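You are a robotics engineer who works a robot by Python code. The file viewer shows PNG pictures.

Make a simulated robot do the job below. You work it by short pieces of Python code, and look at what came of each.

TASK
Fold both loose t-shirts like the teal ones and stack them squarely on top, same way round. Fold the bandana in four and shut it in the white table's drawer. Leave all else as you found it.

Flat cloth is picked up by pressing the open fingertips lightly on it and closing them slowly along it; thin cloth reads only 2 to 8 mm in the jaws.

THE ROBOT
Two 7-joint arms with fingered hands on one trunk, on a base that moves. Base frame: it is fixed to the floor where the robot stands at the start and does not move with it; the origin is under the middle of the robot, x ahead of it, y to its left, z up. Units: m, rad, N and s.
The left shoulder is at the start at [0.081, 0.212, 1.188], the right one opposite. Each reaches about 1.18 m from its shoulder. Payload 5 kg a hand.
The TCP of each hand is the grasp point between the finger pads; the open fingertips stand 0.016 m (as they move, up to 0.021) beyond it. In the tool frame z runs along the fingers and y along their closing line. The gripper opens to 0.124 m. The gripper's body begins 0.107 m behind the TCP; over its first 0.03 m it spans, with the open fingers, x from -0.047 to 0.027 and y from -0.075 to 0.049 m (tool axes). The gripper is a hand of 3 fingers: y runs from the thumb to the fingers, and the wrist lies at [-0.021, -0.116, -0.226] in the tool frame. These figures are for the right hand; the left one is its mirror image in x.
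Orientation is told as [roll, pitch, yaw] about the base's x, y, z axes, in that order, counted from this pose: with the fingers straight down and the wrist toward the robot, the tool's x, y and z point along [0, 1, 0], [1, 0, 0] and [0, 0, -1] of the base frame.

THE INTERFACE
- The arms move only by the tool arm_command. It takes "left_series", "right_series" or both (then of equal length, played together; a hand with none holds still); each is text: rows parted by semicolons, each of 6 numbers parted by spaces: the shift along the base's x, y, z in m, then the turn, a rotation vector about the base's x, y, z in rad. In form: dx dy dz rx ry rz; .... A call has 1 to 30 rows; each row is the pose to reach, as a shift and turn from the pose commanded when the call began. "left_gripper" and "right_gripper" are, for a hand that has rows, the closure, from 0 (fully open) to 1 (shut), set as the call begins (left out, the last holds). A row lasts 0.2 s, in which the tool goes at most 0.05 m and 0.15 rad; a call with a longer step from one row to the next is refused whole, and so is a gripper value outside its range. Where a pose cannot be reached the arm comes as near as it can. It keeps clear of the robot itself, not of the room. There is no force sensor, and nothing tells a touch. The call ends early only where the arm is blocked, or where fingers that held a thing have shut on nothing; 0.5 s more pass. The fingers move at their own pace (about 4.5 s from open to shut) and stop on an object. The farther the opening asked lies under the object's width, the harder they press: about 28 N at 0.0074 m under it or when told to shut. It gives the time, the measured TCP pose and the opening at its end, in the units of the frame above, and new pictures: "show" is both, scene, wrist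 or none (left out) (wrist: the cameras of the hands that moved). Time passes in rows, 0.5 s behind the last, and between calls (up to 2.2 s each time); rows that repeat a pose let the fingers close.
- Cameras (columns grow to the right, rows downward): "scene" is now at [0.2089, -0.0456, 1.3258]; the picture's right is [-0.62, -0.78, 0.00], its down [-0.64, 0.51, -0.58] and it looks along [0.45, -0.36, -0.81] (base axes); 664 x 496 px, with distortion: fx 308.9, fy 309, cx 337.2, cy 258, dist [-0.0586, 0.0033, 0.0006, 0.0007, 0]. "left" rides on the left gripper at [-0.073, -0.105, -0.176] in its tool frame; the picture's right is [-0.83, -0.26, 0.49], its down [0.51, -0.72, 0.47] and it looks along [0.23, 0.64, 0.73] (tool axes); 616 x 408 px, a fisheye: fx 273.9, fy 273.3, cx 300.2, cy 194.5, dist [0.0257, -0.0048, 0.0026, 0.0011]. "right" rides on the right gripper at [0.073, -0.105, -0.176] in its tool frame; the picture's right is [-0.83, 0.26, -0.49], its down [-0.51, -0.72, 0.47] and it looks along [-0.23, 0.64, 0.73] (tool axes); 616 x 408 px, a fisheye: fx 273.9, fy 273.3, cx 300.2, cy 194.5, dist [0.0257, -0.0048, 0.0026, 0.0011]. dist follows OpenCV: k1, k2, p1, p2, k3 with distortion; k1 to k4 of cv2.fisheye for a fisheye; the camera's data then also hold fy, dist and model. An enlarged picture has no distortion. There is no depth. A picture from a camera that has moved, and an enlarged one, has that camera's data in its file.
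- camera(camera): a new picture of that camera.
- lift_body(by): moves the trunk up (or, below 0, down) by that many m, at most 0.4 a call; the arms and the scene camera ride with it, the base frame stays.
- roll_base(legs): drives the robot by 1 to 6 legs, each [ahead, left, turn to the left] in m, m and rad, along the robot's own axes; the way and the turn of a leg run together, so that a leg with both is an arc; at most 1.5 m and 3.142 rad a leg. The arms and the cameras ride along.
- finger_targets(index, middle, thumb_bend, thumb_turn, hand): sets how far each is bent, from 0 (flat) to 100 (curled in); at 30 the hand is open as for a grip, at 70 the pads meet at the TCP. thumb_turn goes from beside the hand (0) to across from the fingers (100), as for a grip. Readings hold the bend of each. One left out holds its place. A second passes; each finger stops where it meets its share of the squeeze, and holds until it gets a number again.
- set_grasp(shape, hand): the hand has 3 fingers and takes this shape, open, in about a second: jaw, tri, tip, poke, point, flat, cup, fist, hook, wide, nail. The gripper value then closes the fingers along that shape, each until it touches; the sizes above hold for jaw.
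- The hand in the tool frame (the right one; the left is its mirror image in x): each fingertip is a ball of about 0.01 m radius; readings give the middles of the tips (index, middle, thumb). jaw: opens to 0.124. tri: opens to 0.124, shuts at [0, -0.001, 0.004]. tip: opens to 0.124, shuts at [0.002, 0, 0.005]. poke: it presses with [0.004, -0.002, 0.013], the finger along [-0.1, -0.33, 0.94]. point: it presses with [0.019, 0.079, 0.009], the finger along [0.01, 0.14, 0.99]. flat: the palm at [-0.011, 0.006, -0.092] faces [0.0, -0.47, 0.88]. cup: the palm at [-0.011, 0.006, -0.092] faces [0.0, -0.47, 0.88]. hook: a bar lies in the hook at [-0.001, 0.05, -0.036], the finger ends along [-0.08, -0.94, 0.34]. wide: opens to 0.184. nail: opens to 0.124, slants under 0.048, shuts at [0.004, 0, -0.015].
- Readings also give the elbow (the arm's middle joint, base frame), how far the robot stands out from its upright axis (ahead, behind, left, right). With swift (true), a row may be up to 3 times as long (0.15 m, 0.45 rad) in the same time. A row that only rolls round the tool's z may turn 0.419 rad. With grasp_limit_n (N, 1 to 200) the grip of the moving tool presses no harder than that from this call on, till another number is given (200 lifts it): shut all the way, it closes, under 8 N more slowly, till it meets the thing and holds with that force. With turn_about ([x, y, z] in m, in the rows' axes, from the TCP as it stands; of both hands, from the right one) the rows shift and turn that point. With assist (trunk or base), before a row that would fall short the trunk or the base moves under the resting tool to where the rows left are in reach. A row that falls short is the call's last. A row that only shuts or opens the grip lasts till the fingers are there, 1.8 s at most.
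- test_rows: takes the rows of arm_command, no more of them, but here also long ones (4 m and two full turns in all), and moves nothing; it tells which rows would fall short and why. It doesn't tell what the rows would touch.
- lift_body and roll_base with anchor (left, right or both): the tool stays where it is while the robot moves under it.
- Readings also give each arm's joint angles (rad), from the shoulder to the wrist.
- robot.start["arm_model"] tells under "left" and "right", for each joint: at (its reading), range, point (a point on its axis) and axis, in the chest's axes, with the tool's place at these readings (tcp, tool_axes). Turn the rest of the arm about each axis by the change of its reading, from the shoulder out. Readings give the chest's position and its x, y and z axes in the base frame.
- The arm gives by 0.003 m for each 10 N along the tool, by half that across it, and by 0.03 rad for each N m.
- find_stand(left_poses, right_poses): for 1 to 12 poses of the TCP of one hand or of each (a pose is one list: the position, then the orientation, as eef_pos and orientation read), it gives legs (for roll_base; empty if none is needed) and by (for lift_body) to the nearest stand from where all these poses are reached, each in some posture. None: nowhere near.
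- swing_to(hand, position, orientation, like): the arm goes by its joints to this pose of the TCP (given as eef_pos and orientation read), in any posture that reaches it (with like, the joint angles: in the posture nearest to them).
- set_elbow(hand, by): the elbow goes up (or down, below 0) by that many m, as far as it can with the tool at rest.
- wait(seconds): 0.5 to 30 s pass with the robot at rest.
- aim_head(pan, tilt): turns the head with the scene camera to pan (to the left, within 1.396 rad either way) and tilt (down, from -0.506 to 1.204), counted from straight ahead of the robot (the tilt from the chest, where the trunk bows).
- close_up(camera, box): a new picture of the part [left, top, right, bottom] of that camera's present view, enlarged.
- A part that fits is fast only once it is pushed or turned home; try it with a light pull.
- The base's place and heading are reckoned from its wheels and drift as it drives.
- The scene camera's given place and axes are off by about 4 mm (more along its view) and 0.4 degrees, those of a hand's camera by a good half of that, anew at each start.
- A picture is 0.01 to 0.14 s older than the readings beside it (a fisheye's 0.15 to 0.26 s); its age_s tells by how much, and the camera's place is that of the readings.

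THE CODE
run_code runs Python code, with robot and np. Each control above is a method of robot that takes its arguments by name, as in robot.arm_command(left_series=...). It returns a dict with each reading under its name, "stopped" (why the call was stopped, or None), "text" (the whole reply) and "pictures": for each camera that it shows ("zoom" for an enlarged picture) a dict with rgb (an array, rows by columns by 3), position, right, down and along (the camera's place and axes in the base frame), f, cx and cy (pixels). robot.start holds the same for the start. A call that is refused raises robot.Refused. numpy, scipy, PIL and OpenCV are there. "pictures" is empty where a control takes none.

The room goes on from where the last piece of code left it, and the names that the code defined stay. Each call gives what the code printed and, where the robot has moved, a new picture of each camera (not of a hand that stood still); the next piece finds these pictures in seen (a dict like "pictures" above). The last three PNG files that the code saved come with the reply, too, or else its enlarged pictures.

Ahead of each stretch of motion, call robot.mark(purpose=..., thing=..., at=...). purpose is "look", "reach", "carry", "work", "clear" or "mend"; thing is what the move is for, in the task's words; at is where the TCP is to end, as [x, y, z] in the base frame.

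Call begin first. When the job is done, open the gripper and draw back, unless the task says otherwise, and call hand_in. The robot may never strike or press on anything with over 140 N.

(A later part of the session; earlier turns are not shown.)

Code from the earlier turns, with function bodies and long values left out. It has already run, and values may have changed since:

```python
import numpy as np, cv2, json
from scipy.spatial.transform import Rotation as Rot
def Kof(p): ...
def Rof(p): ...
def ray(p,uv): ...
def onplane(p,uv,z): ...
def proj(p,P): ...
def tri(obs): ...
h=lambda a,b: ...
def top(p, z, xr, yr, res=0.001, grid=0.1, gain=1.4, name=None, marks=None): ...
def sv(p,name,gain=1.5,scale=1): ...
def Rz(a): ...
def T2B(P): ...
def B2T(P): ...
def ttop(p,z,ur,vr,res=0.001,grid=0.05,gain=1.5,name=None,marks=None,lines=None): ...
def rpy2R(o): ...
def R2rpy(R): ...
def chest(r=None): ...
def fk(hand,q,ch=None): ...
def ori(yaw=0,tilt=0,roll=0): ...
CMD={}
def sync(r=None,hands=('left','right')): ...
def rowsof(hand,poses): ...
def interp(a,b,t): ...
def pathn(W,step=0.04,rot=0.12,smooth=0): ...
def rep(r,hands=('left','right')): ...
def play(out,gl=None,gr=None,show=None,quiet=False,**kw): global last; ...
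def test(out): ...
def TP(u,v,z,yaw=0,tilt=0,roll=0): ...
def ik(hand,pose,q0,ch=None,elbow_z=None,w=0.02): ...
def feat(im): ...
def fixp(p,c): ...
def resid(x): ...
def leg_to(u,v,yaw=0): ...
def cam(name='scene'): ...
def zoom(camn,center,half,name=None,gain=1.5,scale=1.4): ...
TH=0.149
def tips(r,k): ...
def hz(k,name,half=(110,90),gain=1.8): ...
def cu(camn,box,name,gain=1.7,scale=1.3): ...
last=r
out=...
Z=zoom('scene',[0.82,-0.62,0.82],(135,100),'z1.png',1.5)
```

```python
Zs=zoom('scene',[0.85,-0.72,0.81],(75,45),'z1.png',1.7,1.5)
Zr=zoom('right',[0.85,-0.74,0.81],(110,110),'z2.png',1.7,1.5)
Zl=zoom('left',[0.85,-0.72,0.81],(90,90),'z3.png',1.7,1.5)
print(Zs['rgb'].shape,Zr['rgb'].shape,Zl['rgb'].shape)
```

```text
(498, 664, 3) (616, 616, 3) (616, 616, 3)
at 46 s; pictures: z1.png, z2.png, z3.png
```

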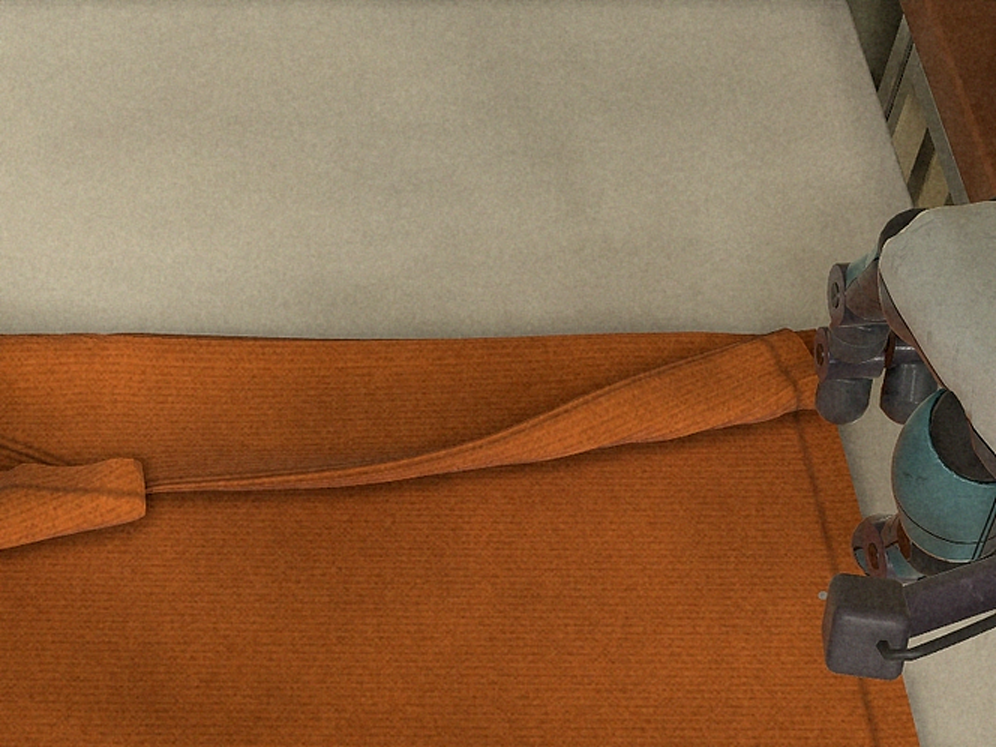

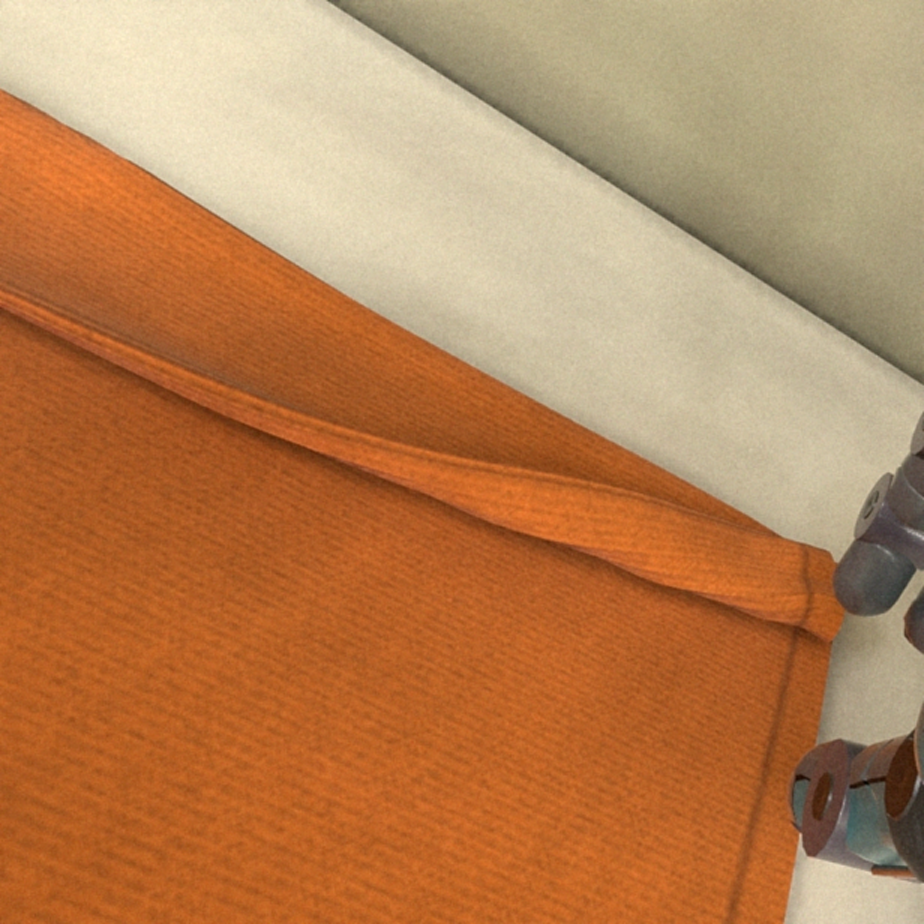

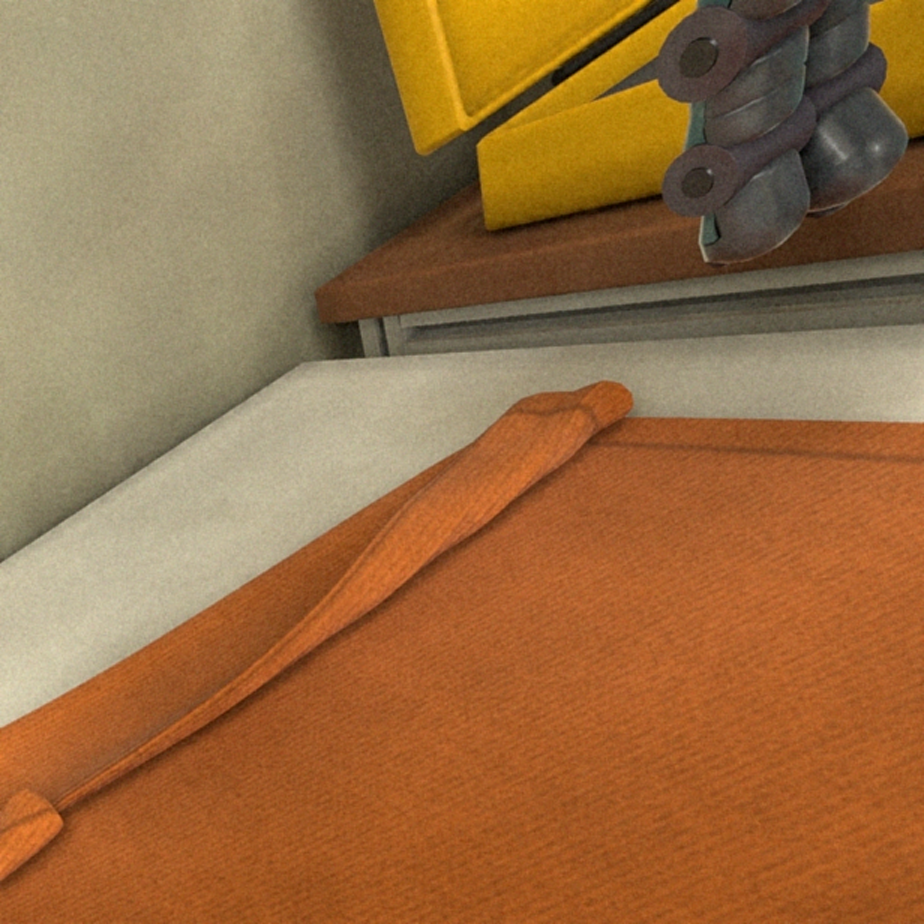

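```python
def d(uv,s=1.5): return (np.array(uv,float)+0.5)/s-0.5
def triT(*obs):
    X,e=tri(obs); return B2T(X).round(4),np.round(e,4)
print('stitch at edge',triT((Zs,d((770,334))),(Zr,d((806,547))),(Zl,d((508,411)))))
print('stitch at crease',triT((Zs,d((798,410))),(Zr,d((800,624))),(Zl,d((596,428)))))
def curve3(pa,ptsa,pb,ptsb,s=1.5):
    ptsb=np.array(ptsb,float); t=np.linspace(0,len(ptsb)-1,300); C=d(np.c_[np.interp(t,range(len(ptsb)),ptsb[:,0]),np.interp(t,range(len(ptsb)),ptsb[:,1])],s)
    for a in ptsa:
        zs=np.linspace(0.79,0.87,161); P=np.array([onplane(pa,d(a,s),z)[0] for z in zs]); uv=proj(pb,P)
        D=np.linalg.norm(uv[:,None]-C[None],axis=2).min(1); i=D.argmin(); print(a,B2T(P[i]),round(D[i],1))
edgeS=[(300,472),(400,458),(500,432),(600,389),(700,354)]
edgeL=[(60,803),(170,735),(280,645),(340,580),(390,520),(450,465),(510,410)]
curve3(Zs,edgeS,Zl,edgeL)
print('fold'); curve3(Zs,[(200,335),(400,338),(600,334)],Zl,[(0,728),(150,642),(300,552),(440,462)])
print('crease'); curve3(Zs,[(400,480),(500,465),(600,447),(700,432)],Zl,[(60,810),(170,750),(280,678),(380,603),(450,546),(520,494),(595,438)])
```

```text
stitch at edge (array([ 0.8771, -0.8333,  0.8134]), array([0.0038, 0.003 , 0.0025]))
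stitch at crease (array([ 0.8481, -0.8428,  0.8003]), array([0.0048, 0.0036, 0.0029]))
(300, 472) [ 0.7978 -0.6367  0.813 ] 0.3
(400, 458) [ 0.7963 -0.6748  0.823 ] 0.3
(500, 432) [ 0.7901 -0.7102  0.845 ] 0.2
(600, 389) [ 0.8193 -0.7523  0.837 ] 0.2
(700, 354) [ 0.8441 -0.7958  0.8305] 0.2
fold
(200, 335) [ 0.8713 -0.5977  0.8135] 0.5
(400, 338) [ 0.8715 -0.68    0.8115] 0.2
(600, 334) [ 0.8742 -0.7628  0.811 ] 0.1
crease
(400, 480) [ 0.7962 -0.6757  0.81  ] 0.2
(500, 465) [ 0.8022 -0.715   0.812 ] 0.3
(600, 447) [ 0.8067 -0.7537  0.8175] 0.3
(700, 432) [ 0.8131 -0.7934  0.819 ] 0.3
at 46 s; pictures: none, as the robot has not moved
```

```python
robot.mark(purpose='work',thing='orange t-shirt, smooth the far flap',at=list(T2B([0.775,-0.865,0.832])))
out=pathn({'right':[TP(0.83,-0.72,0.885,0,5),TP(0.85,-0.675,0.86,0,0),TP(0.85,-0.675,0.831),TP(0.815,-0.725,0.831),TP(0.795,-0.78,0.831),TP(0.785,-0.83,0.831),TP(0.772,-0.868,0.832),TP(0.73,-0.87,0.87),TP(0.66,-0.845,0.86)]},step=[0.04,0.03,0.015,0.014,0.014,0.014,0.014,0.03,0.035],smooth=1)
t=test(out)
if 'every row' in t['text']:
    r=play(out,gr=0.85)
    Z=zoom('scene',[0.78,-0.62,0.82],(135,100),'z1.png',1.5)
```

```text
30 rows: every row is in reach
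right fingertips at the last pose, as now bent (base frame): [[0.796, -0.74, 0.855], [0.799, -0.763, 0.855], [0.743, -0.757, 0.856]]
right T [ 0.6599 -0.8458  0.8601] err [ 0.0001 -0.0008  0.0001] rot 0.003 gap 0.0192 bend [64.0, 64.0, 64.0, 100.0] q [-0.833, 2.096, 0.703, 2.304, 0.492, -0.974, 1.705] elbow [ 0.4  -1.21  1.32]
at 53 s; pictures: scene, right, z1.png
```

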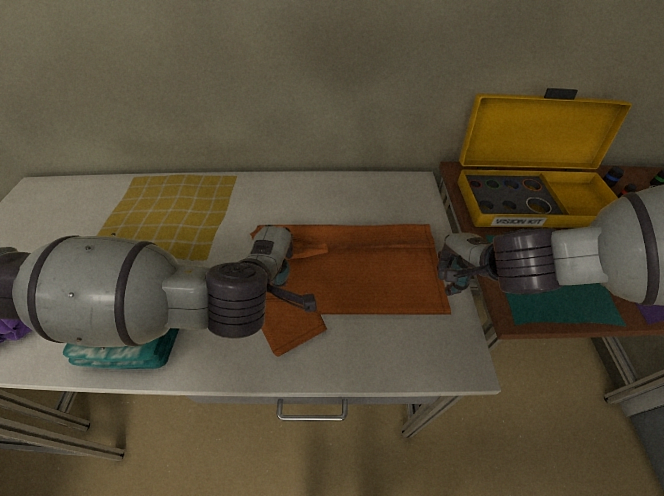

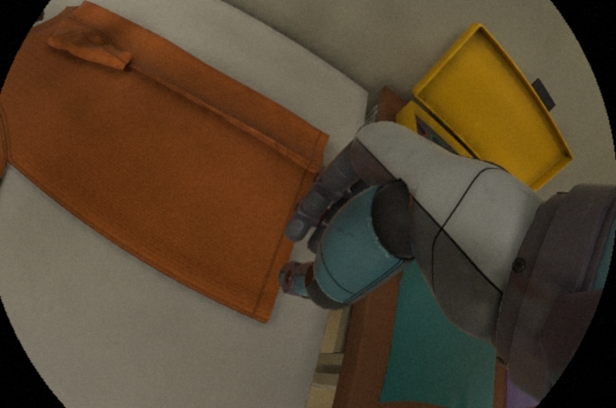

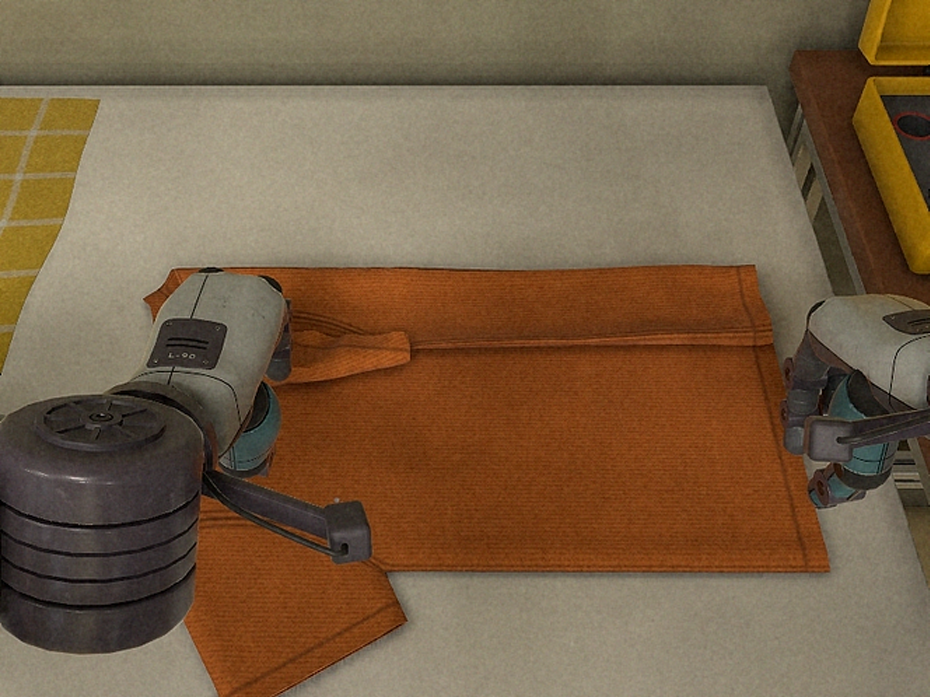

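```python
Z=zoom('scene',[0.72,-0.62,0.82],(150,112))
ttop(Z,0.802,(0.48,0.92),(-0.92,-0.3),res=0.0006,name='t0.png')
ttop(cam('right'),0.802,(0.48,0.92),(-0.92,-0.3),res=0.0006,name='t1.png')
out=pathn({'left':[TP(0.53,-0.483,0.85),TP(0.53,-0.483,0.813),TP(0.69,-0.483,0.93,0,-40),TP(0.83,-0.483,0.85,0,-60)],'right':[TP(0.62,-0.838,0.85),TP(0.62,-0.838,0.813),TP(0.69,-0.838,0.86,0,-40),TP(0.745,-0.838,0.84,0,-60)]},step=0.04,smooth=0)
t=test(out)
for k in out:
    q=np.array(last[k+'_joint angles'])
    for i,p in enumerate(out[k]):
        q,e,er,el=ik(k,p,q,w=0.03)
        if i%4==0 or i==len(out[k])-1: print(k,i,q.round(2),round(e,4),B2T(el).round(2))
```

```text
17 rows: left hand would fall short: row 4, 5 (row 4: joint 4 at its end (1 is at the shoulder); short by 0.006 m and 0.017 rad; another posture of the arm reaches the last pose; with assist the robot looks for a place from which the rows are in reach)
left fingertips at the last pose, as now bent (base frame): [[0.895, -0.376, 0.824], [0.891, -0.353, 0.824], [0.867, -0.372, 0.873]]
right fingertips at the last pose, as now bent (base frame): [[0.857, -0.724, 0.821], [0.861, -0.748, 0.821], [0.841, -0.735, 0.856]]
left 0 [ 1.65  0.92 -1.8   2.4   0.11 -1.45  1.7 ] 0.0 [ 0.45 -0.03  1.15]
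left 4 [ 1.66  0.9  -1.86  2.48  0.39 -1.51  1.73] 0.0252 [ 0.45 -0.04  1.15]
left 8 [ 1.81  0.89 -1.73  2.26  0.99 -1.37  1.46] 0.0 [ 0.47 -0.04  1.2 ]
left 12 [ 1.86  0.7  -1.62  1.71  1.55 -1.51  1.02] 0.0 [ 0.53 -0.11  1.21]
left 16 [ 1.78  0.38 -1.63  0.97  1.7  -1.67  0.6 ] 0.0 [ 0.6  -0.24  1.17]
right 0 [-0.84  2.09  0.7   2.32  0.48 -0.98  1.71] 0.0 [ 0.4  -1.21  1.32]
right 4 [-0.87  2.07  0.69  2.38  0.41 -1.04  1.75] 0.0 [ 0.39 -1.22  1.31]
right 8 [-0.79  2.25  0.68  2.12  1.07 -0.85  1.4 ] 0.0 [ 0.45 -1.17  1.35]
right 12 [-0.88  2.39  0.82  1.73  1.8  -1.07  0.81] 0.0 [ 0.51 -1.12  1.34]
right 16 [-1.07  2.54  0.95  1.33  2.03 -1.36  0.55] 0.0 [ 0.56 -1.06  1.28]
at 53 s; pictures: scene, t0.png, t1.png
```

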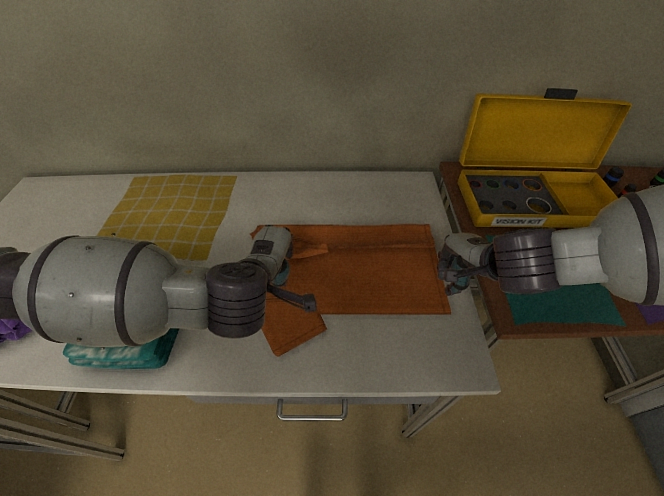

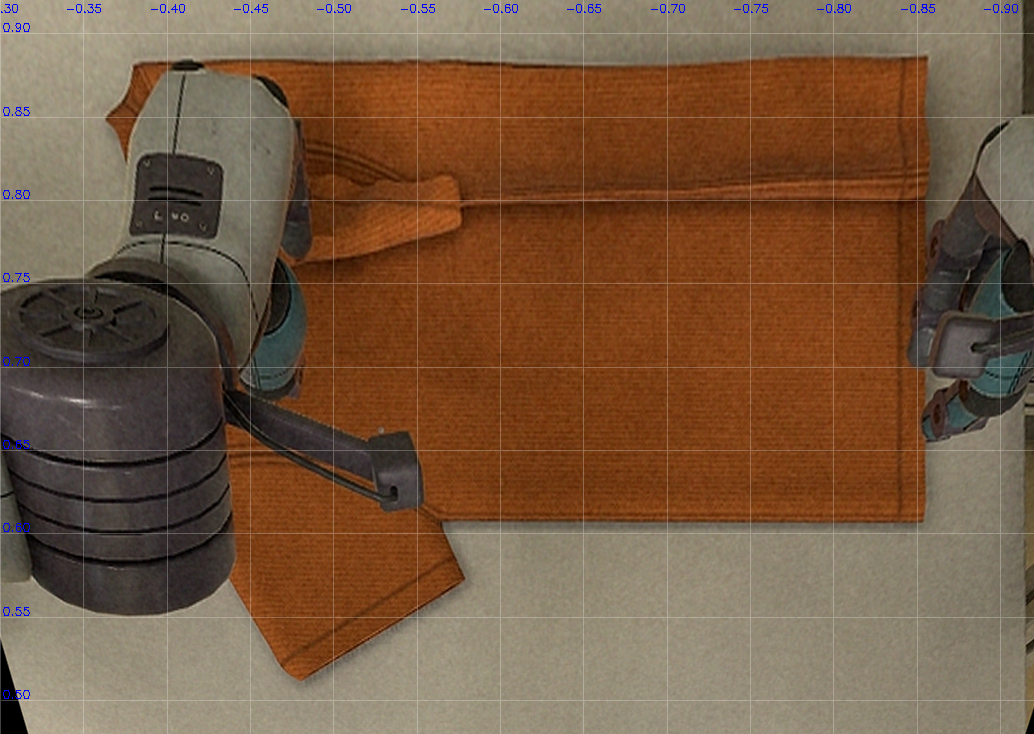

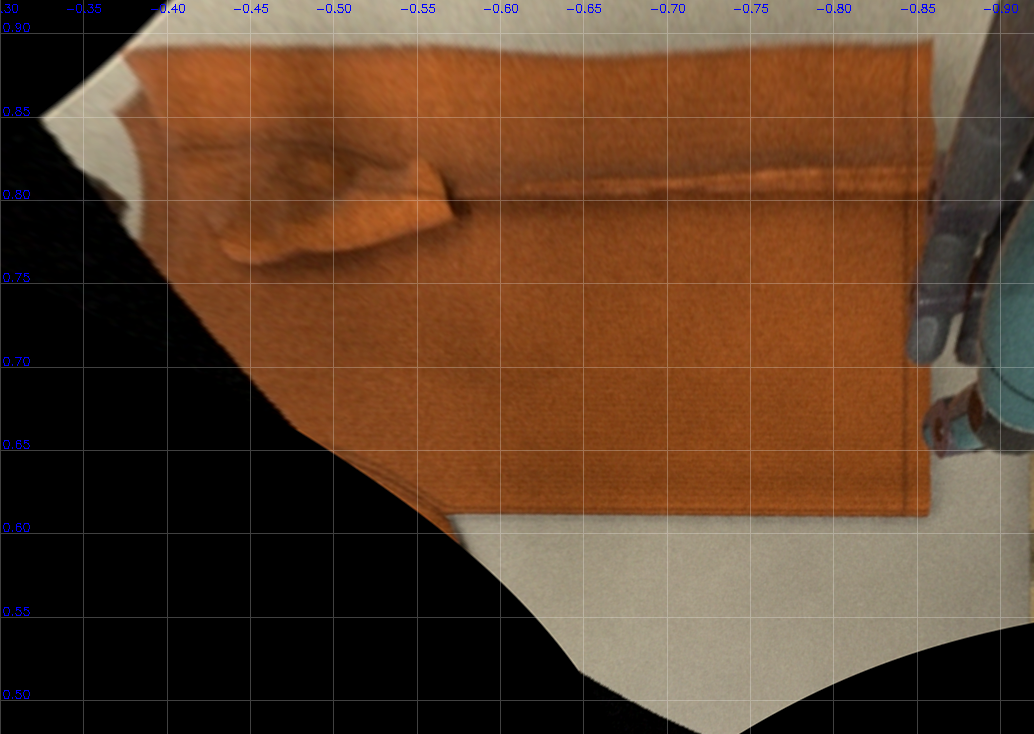

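```python
def rotv(deg): # turn about the table's v axis; positive swings the fingertips toward +u
    return Rot.from_rotvec(-np.radians(deg)*(Rz(TH)@[0,1,0])).as_matrix()
def rotu(deg): # turn about the table's u axis; positive swings the fingertips toward +v (left)
    return Rot.from_rotvec(np.radians(deg)*(Rz(TH)@[1,0,0])).as_matrix()
def TV(u,v,z,yaw=0,av=0,au=0): return (T2B([u,v,z]),rotv(av)@rotu(au)@ori(yaw))
def closing(shift,n=8,z=None):
    """shift: hand -> distance along the tool's y while the fingers close"""
    out={}
    for k,sft in shift.items():
        p,R=CMD[k]; y=R[:,1].copy(); y[2]=0; y/=np.linalg.norm(y)
        m=max(1,n-3)
        out[k]=[(p+y*sft*min(1,(i+1)/m)-np.array([0,0,0.00003*(i+1)]),R) for i in range(n)]
    return out
robot.mark(purpose='reach',thing='orange t-shirt, near sleeve and hem corner',at=list(T2B([0.536,-0.496,0.8125])))
out=pathn({'left':[TV(0.555,-0.496,0.86,20),TV(0.536,-0.496,0.825,20),TV(0.536,-0.496,0.8125,20)],'right':[TV(0.625,-0.835,0.845),TV(0.6195,-0.832,0.825),TV(0.6195,-0.832,0.8125)]},step=[0.035,0.02,0.007],smooth=0)
t=test(out)
if 'every row' in t['text']:
    r=play(out,gl=0.79,gr=0.79)
    hz('left','z1.png');hz('right','z2.png')
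```

```text
9 rows: every row is in reach
left fingertips at the last pose, as now bent (base frame): [[0.623, -0.42, 0.808], [0.612, -0.4, 0.808], [0.57, -0.44, 0.809]]
right fingertips at the last pose, as now bent (base frame): [[0.746, -0.735, 0.807], [0.749, -0.759, 0.807], [0.708, -0.749, 0.809]]
left T [ 0.5362 -0.4963  0.8156] err [ 0.0002 -0.0002  0.0031] rot 0.005 gap 0.0256 bend [62.0, 62.0, 62.0, 100.0] q [1.468, 0.777, -1.749, 2.456, 0.326, -1.84, 2.011] elbow [ 0.46 -0.08  1.08]
right T [ 0.6197 -0.8325  0.8162] err [ 0.0002 -0.0004  0.0037] rot 0.009 gap 0.0268 bend [62.0, 62.0, 61.0, 100.0] q [-0.929, 2.138, 0.653, 2.34, 0.314, -1.03, 1.862] elbow [ 0.42 -1.2   1.3 ]
at 55 s; pictures: scene, right, left, z1.png, z2.png
```

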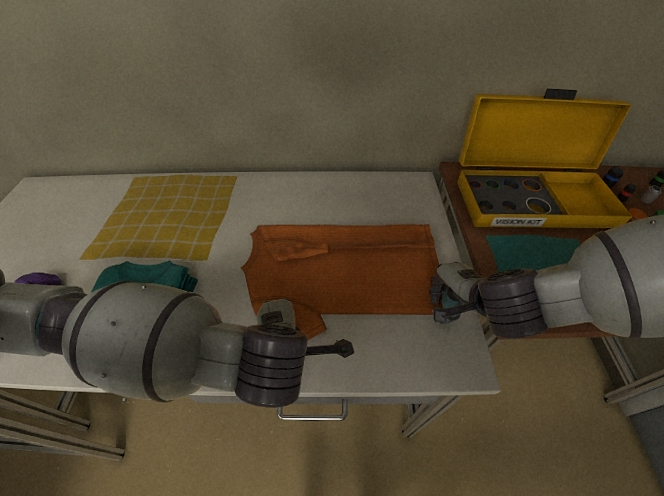

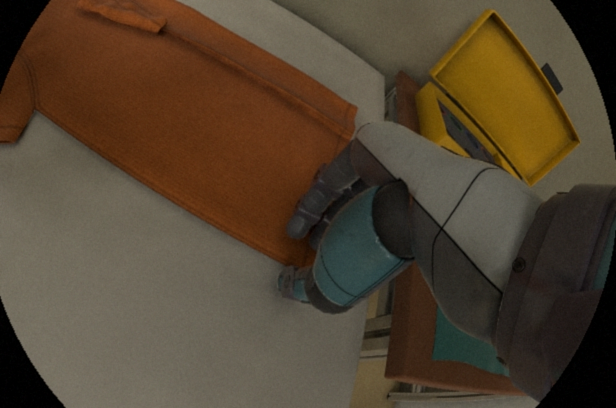

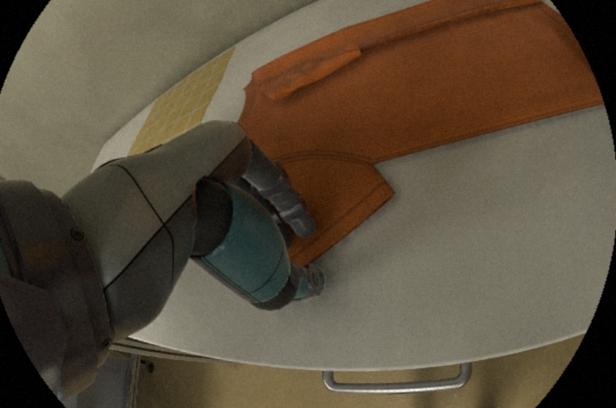

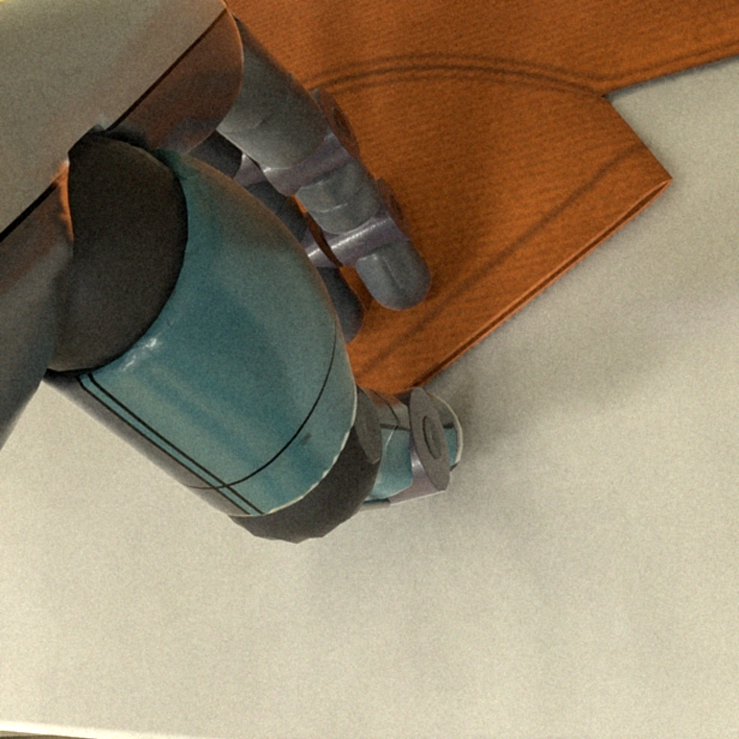

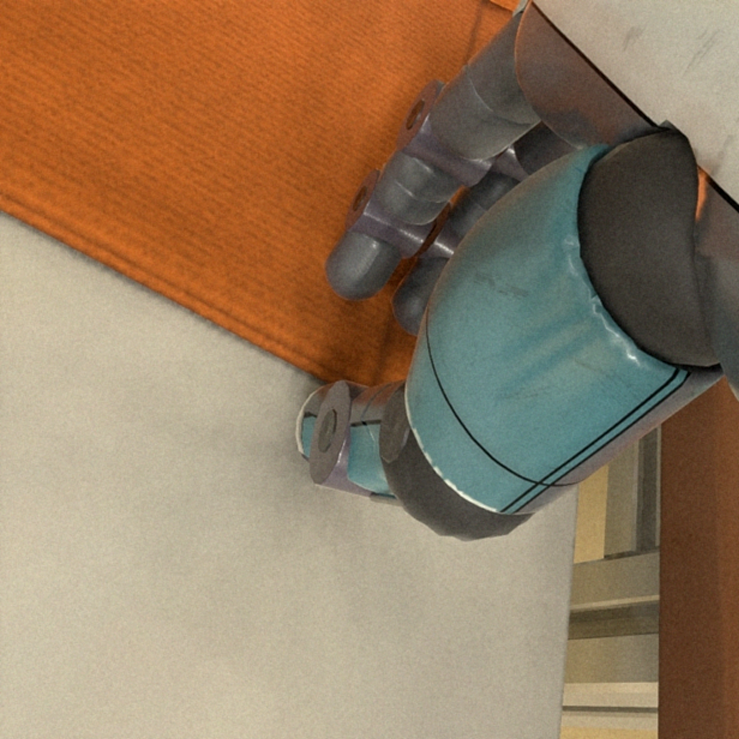

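```python
robot.mark(purpose='work',thing='orange t-shirt, near side',at=list(T2B([0.63,-0.492,0.925])))
r=play(closing({'left':0.011,'right':0.011},n=8),gl=1,gr=1)
hz('left','z1.png');hz('right','z2.png')
out=pathn({'left':[TV(0.57,-0.492,0.87,20,-17),TV(0.63,-0.492,0.925,20,-38)],'right':[TV(0.64,-0.833,0.836,0,-17),TV(0.665,-0.834,0.858,0,-38)]},step=0.02,rot=0.09,smooth=1)
r=play(out)
Z=zoom('scene',[0.72,-0.62,0.82],(135,100),'z3.png',1.5)
```

```text
left T [ 0.5462 -0.4931  0.8154] err [ 0.     -0.0009  0.0031] rot 0.002 gap 0.0 bend [70.0, 71.0, 70.0, 100.0] q [1.475, 0.791, -1.735, 2.442, 0.34, -1.813, 1.995] elbow [ 0.46 -0.07  1.08]
right T [ 0.6308 -0.8333  0.816 ] err [ 0.0005 -0.0013  0.0037] rot 0.007 gap 0.0 bend [70.0, 72.0, 70.0, 100.0] q [-0.922, 2.149, 0.658, 2.318, 0.337, -1.009, 1.854] elbow [ 0.42 -1.2   1.3 ]
left T [ 0.6309 -0.4928  0.9246] err [ 0.001  -0.0006 -0.0004] rot 0.003 gap 0.0 bend [70.0, 71.0, 70.0, 100.0] q [1.752, 0.724, -1.491, 2.018, 1.353, -1.787, 1.564] elbow [ 0.52 -0.1   1.18]
right T [ 0.665  -0.8345  0.8573] err [ 0.     -0.0005 -0.0007] rot 0.002 gap 0.0 bend [70.0, 71.0, 70.0, 100.0] q [-0.761, 2.375, 0.674, 1.909, 1.674, -0.909, 0.972] elbow [ 0.49 -1.13  1.38]
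at 61 s; pictures: scene, right, left, z1.png, z2.png, z3.png
```

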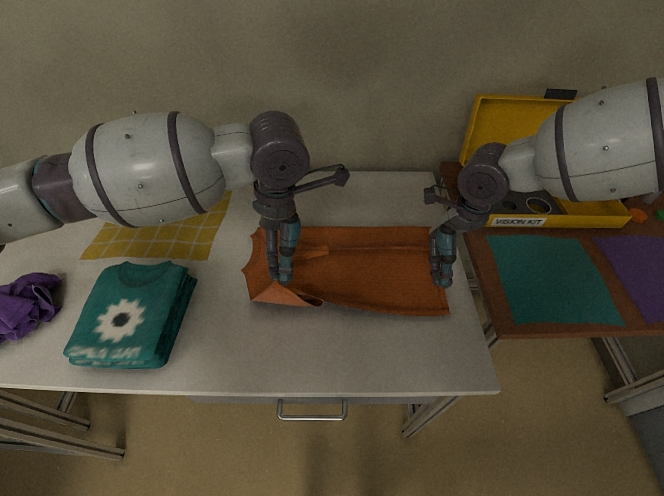

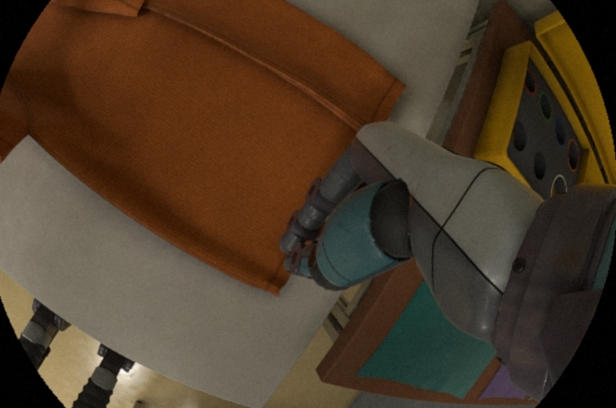

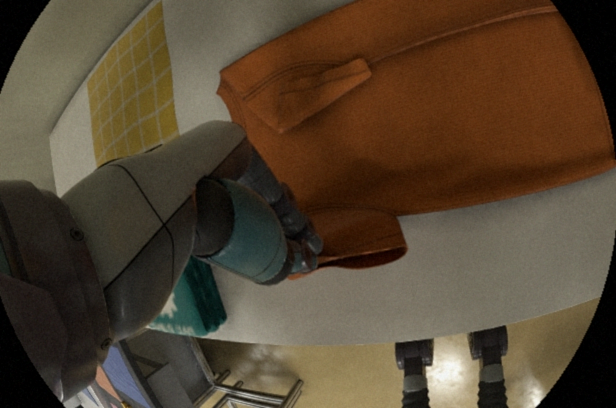

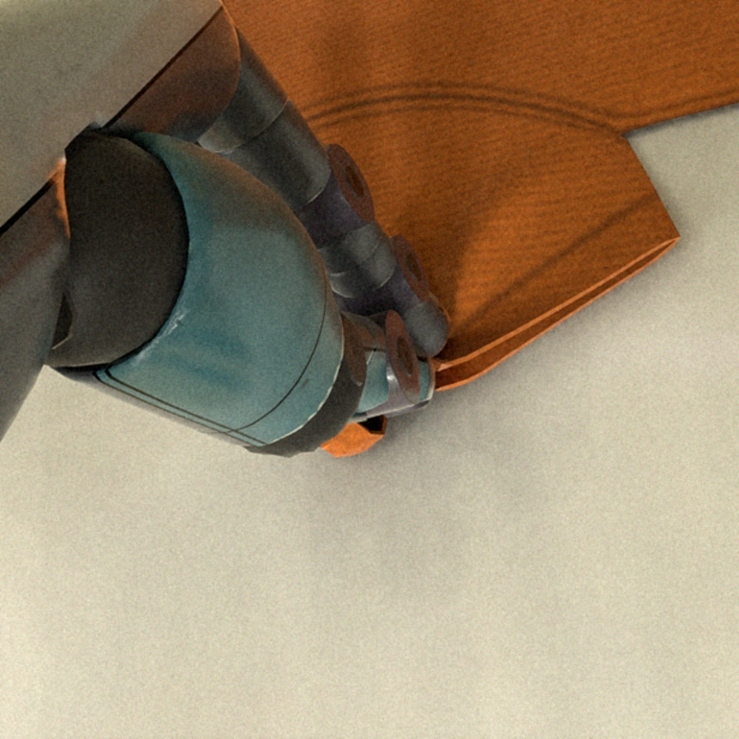

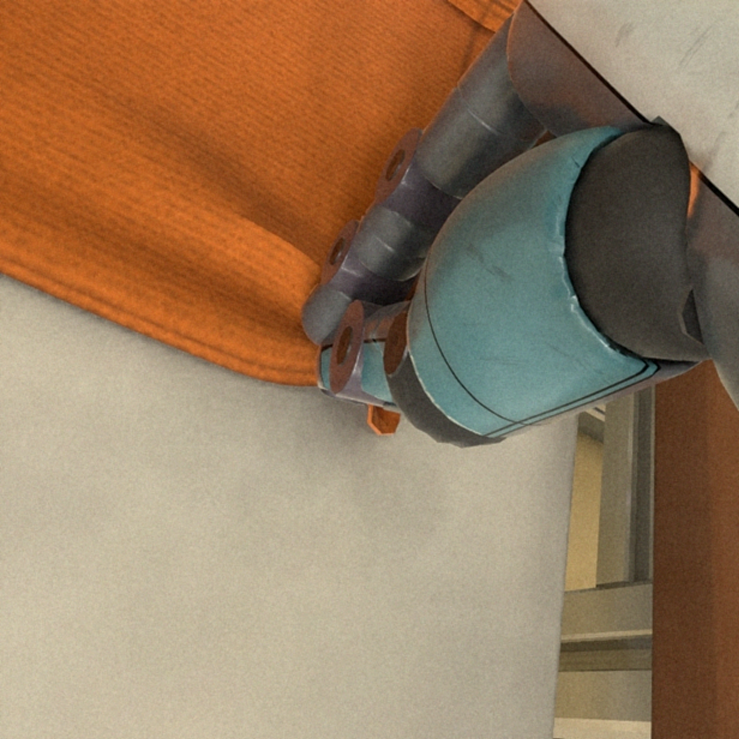

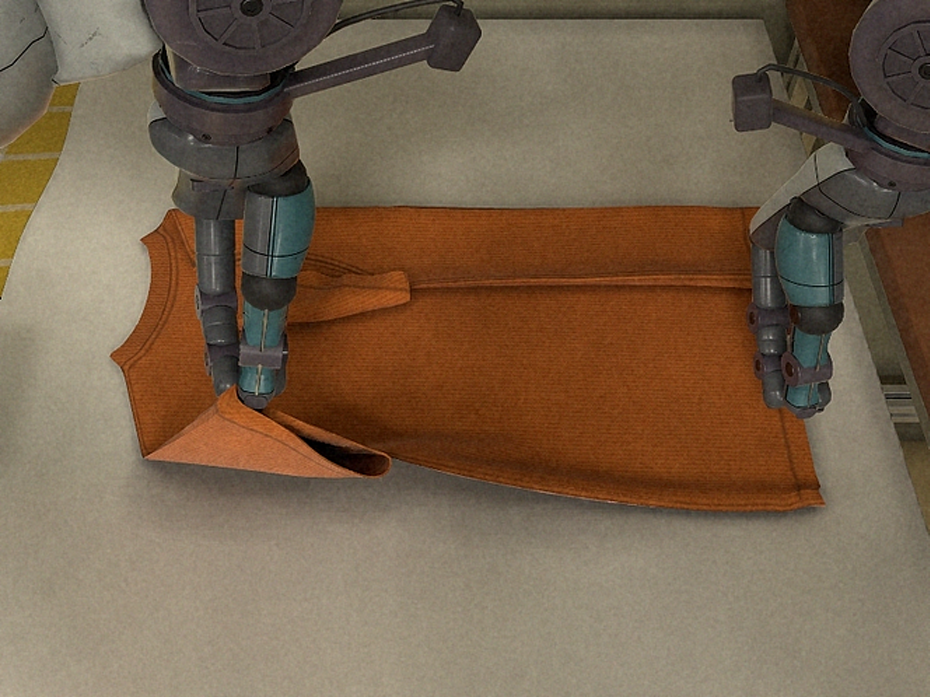

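```python
ttop(Z,0.802,(0.52,0.92),(-0.92,-0.3),res=0.0006,name='t0.png')
ttop(cam('right'),0.802,(0.52,0.92),(-0.92,-0.3),res=0.0006,name='t1.png')
hz('left','z1.png',(130,100))
```

```text
at 61 s; pictures: t0.png, t1.png, z1.png
```

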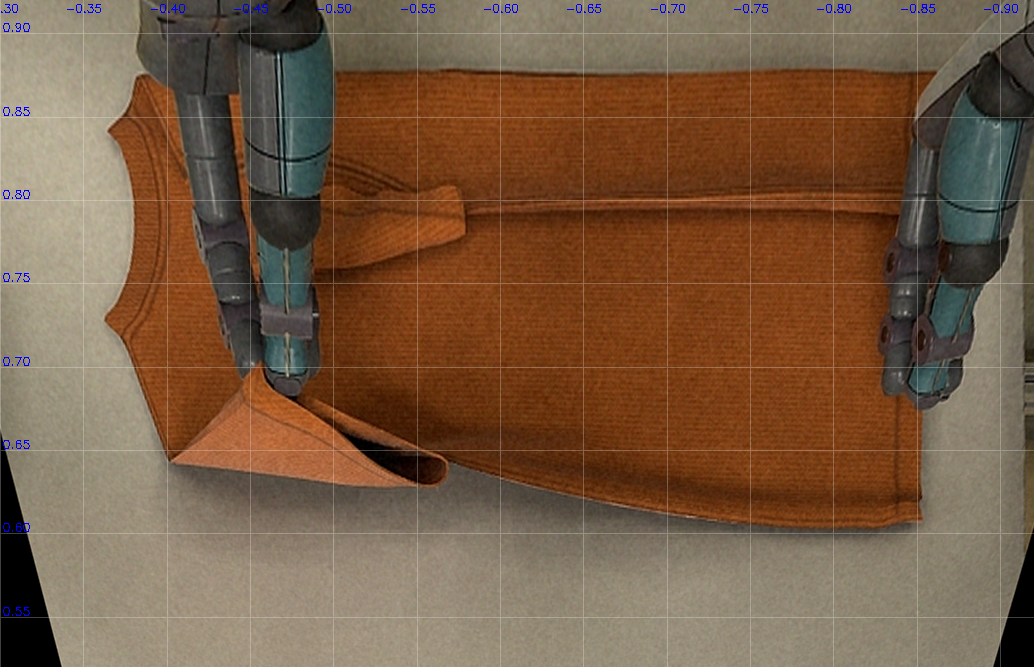

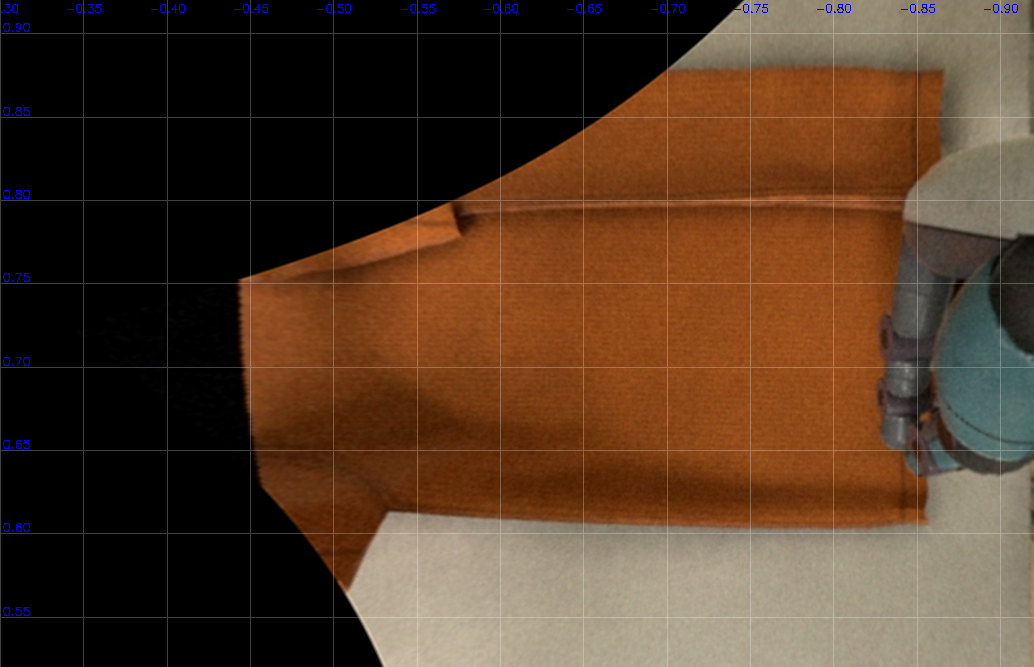

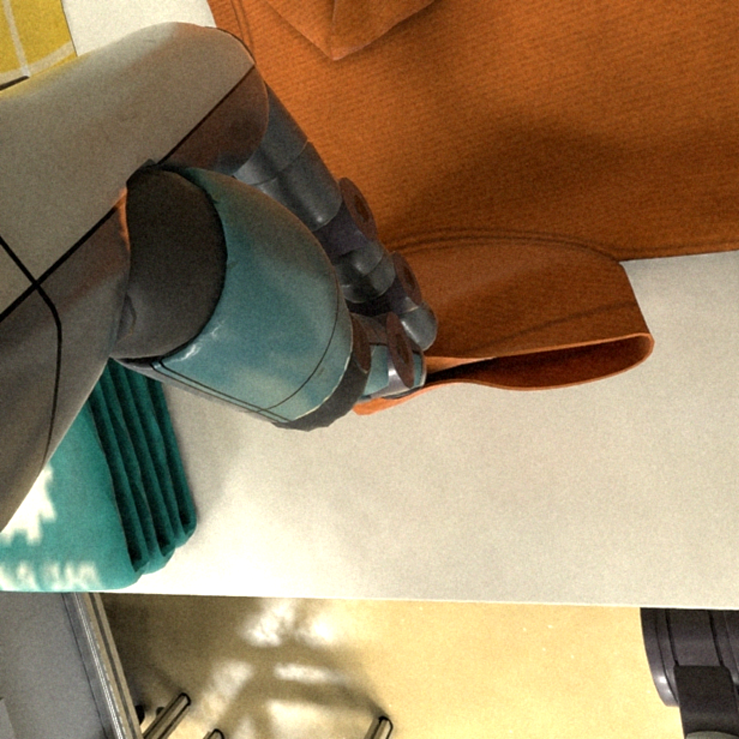

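```python
robot.mark(purpose='mend',thing='orange t-shirt, near hem corner',at=list(T2B([0.63,-0.832,0.8125])))
out=pathn({'right':[TV(0.635,-0.832,0.845,0,-5),TV(0.630,-0.832,0.825,0,2),TV(0.630,-0.832,0.813,0,2)]},step=[0.012,0.012,0.006],rot=0.12)
r=play(out,gr=0.66)
r=play(closing({'right':0.012},n=11),gr=1)
hz('right','z1.png')
robot.mark(purpose='work',thing='orange t-shirt, near side',at=list(T2B([0.665,-0.834,0.848])))
out=pathn({'right':[TV(0.648,-0.833,0.832,0,-15),TV(0.665,-0.834,0.848,0,-35)]},step=0.02,rot=0.09,smooth=1)
r=play(out)
Z=zoom('scene',[0.72,-0.62,0.82],(135,100),'z3.png',1.5)
```

```text
right T [ 0.6294 -0.8326  0.8162] err [-0.0005 -0.0007  0.0032] rot 0.008 gap 0.0424 bend [56.0, 56.0, 56.0, 100.0] q [-0.897, 2.161, 0.616, 2.33, 0.284, -1.011, 1.901] elbow [ 0.43 -1.2   1.31]
right T [ 0.6423 -0.832   0.8159] err [0.0003 0.     0.0032] rot 0.007 gap 0.0 bend [71.0, 72.0, 70.0, 100.0] q [-0.897, 2.173, 0.625, 2.304, 0.297, -0.995, 1.899] elbow [ 0.43 -1.19  1.31]
right T [ 0.665  -0.8352  0.847 ] err [ 0.0001 -0.0012 -0.001 ] rot 0.002 gap 0.0 bend [71.0, 71.0, 70.0, 100.0] q [-0.757, 2.37, 0.656, 1.939, 1.59, -0.866, 1.035] elbow [ 0.49 -1.13  1.38]
at 69 s; pictures: scene, right, z1.png, z3.png
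```

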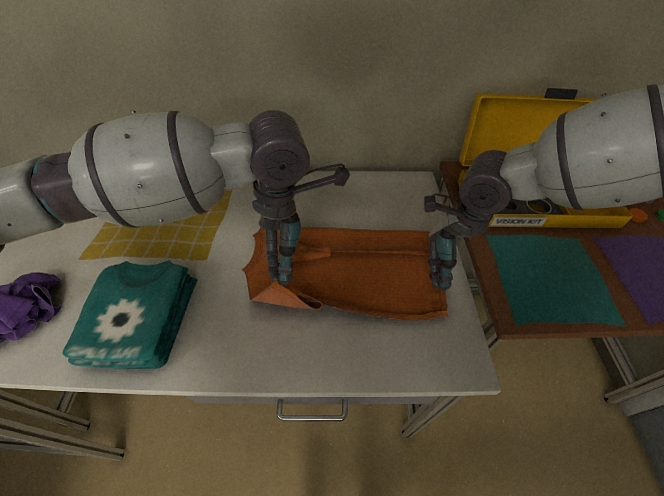

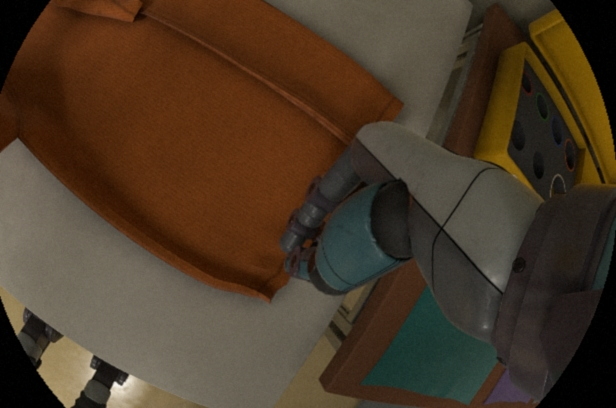

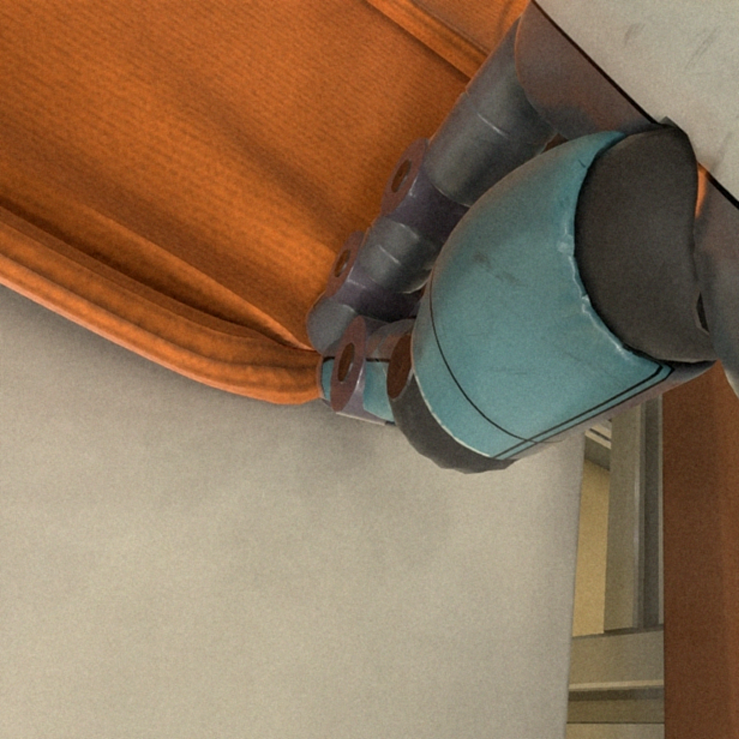

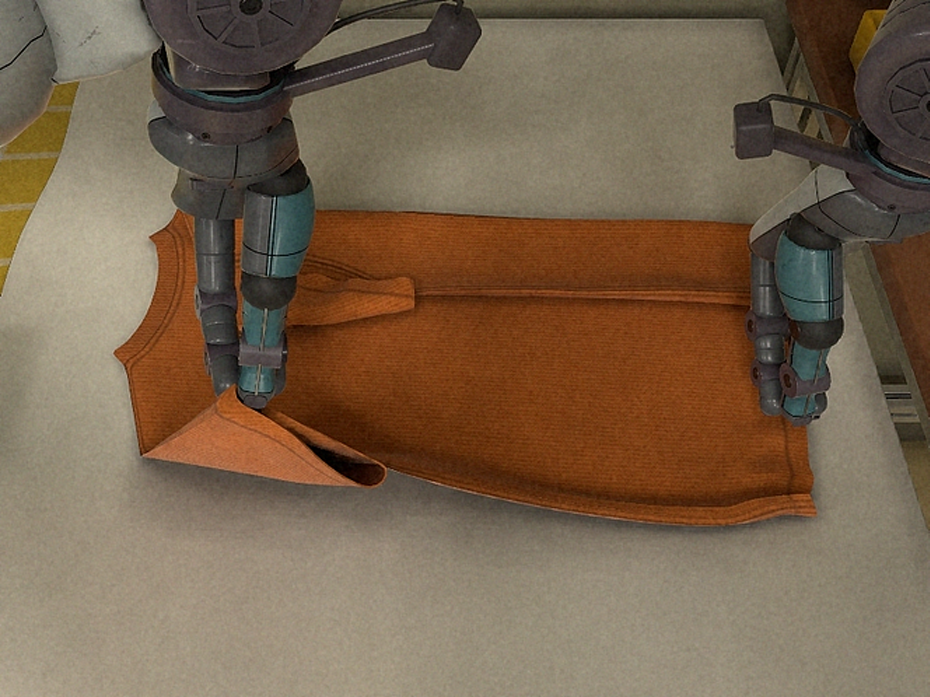

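```python
Zs=zoom('scene',[0.62,-0.75,0.81],(70,50),'z1.png',1.7,1.4)
Zr=zoom('right',[0.61,-0.79,0.81],(80,80),'z2.png',1.7,1.3)
ttop(Z,0.802,(0.52,0.92),(-0.92,-0.3),res=0.0006,name='t0.png')
```

```text
at 69 s; pictures: z1.png, z2.png, t0.png
```

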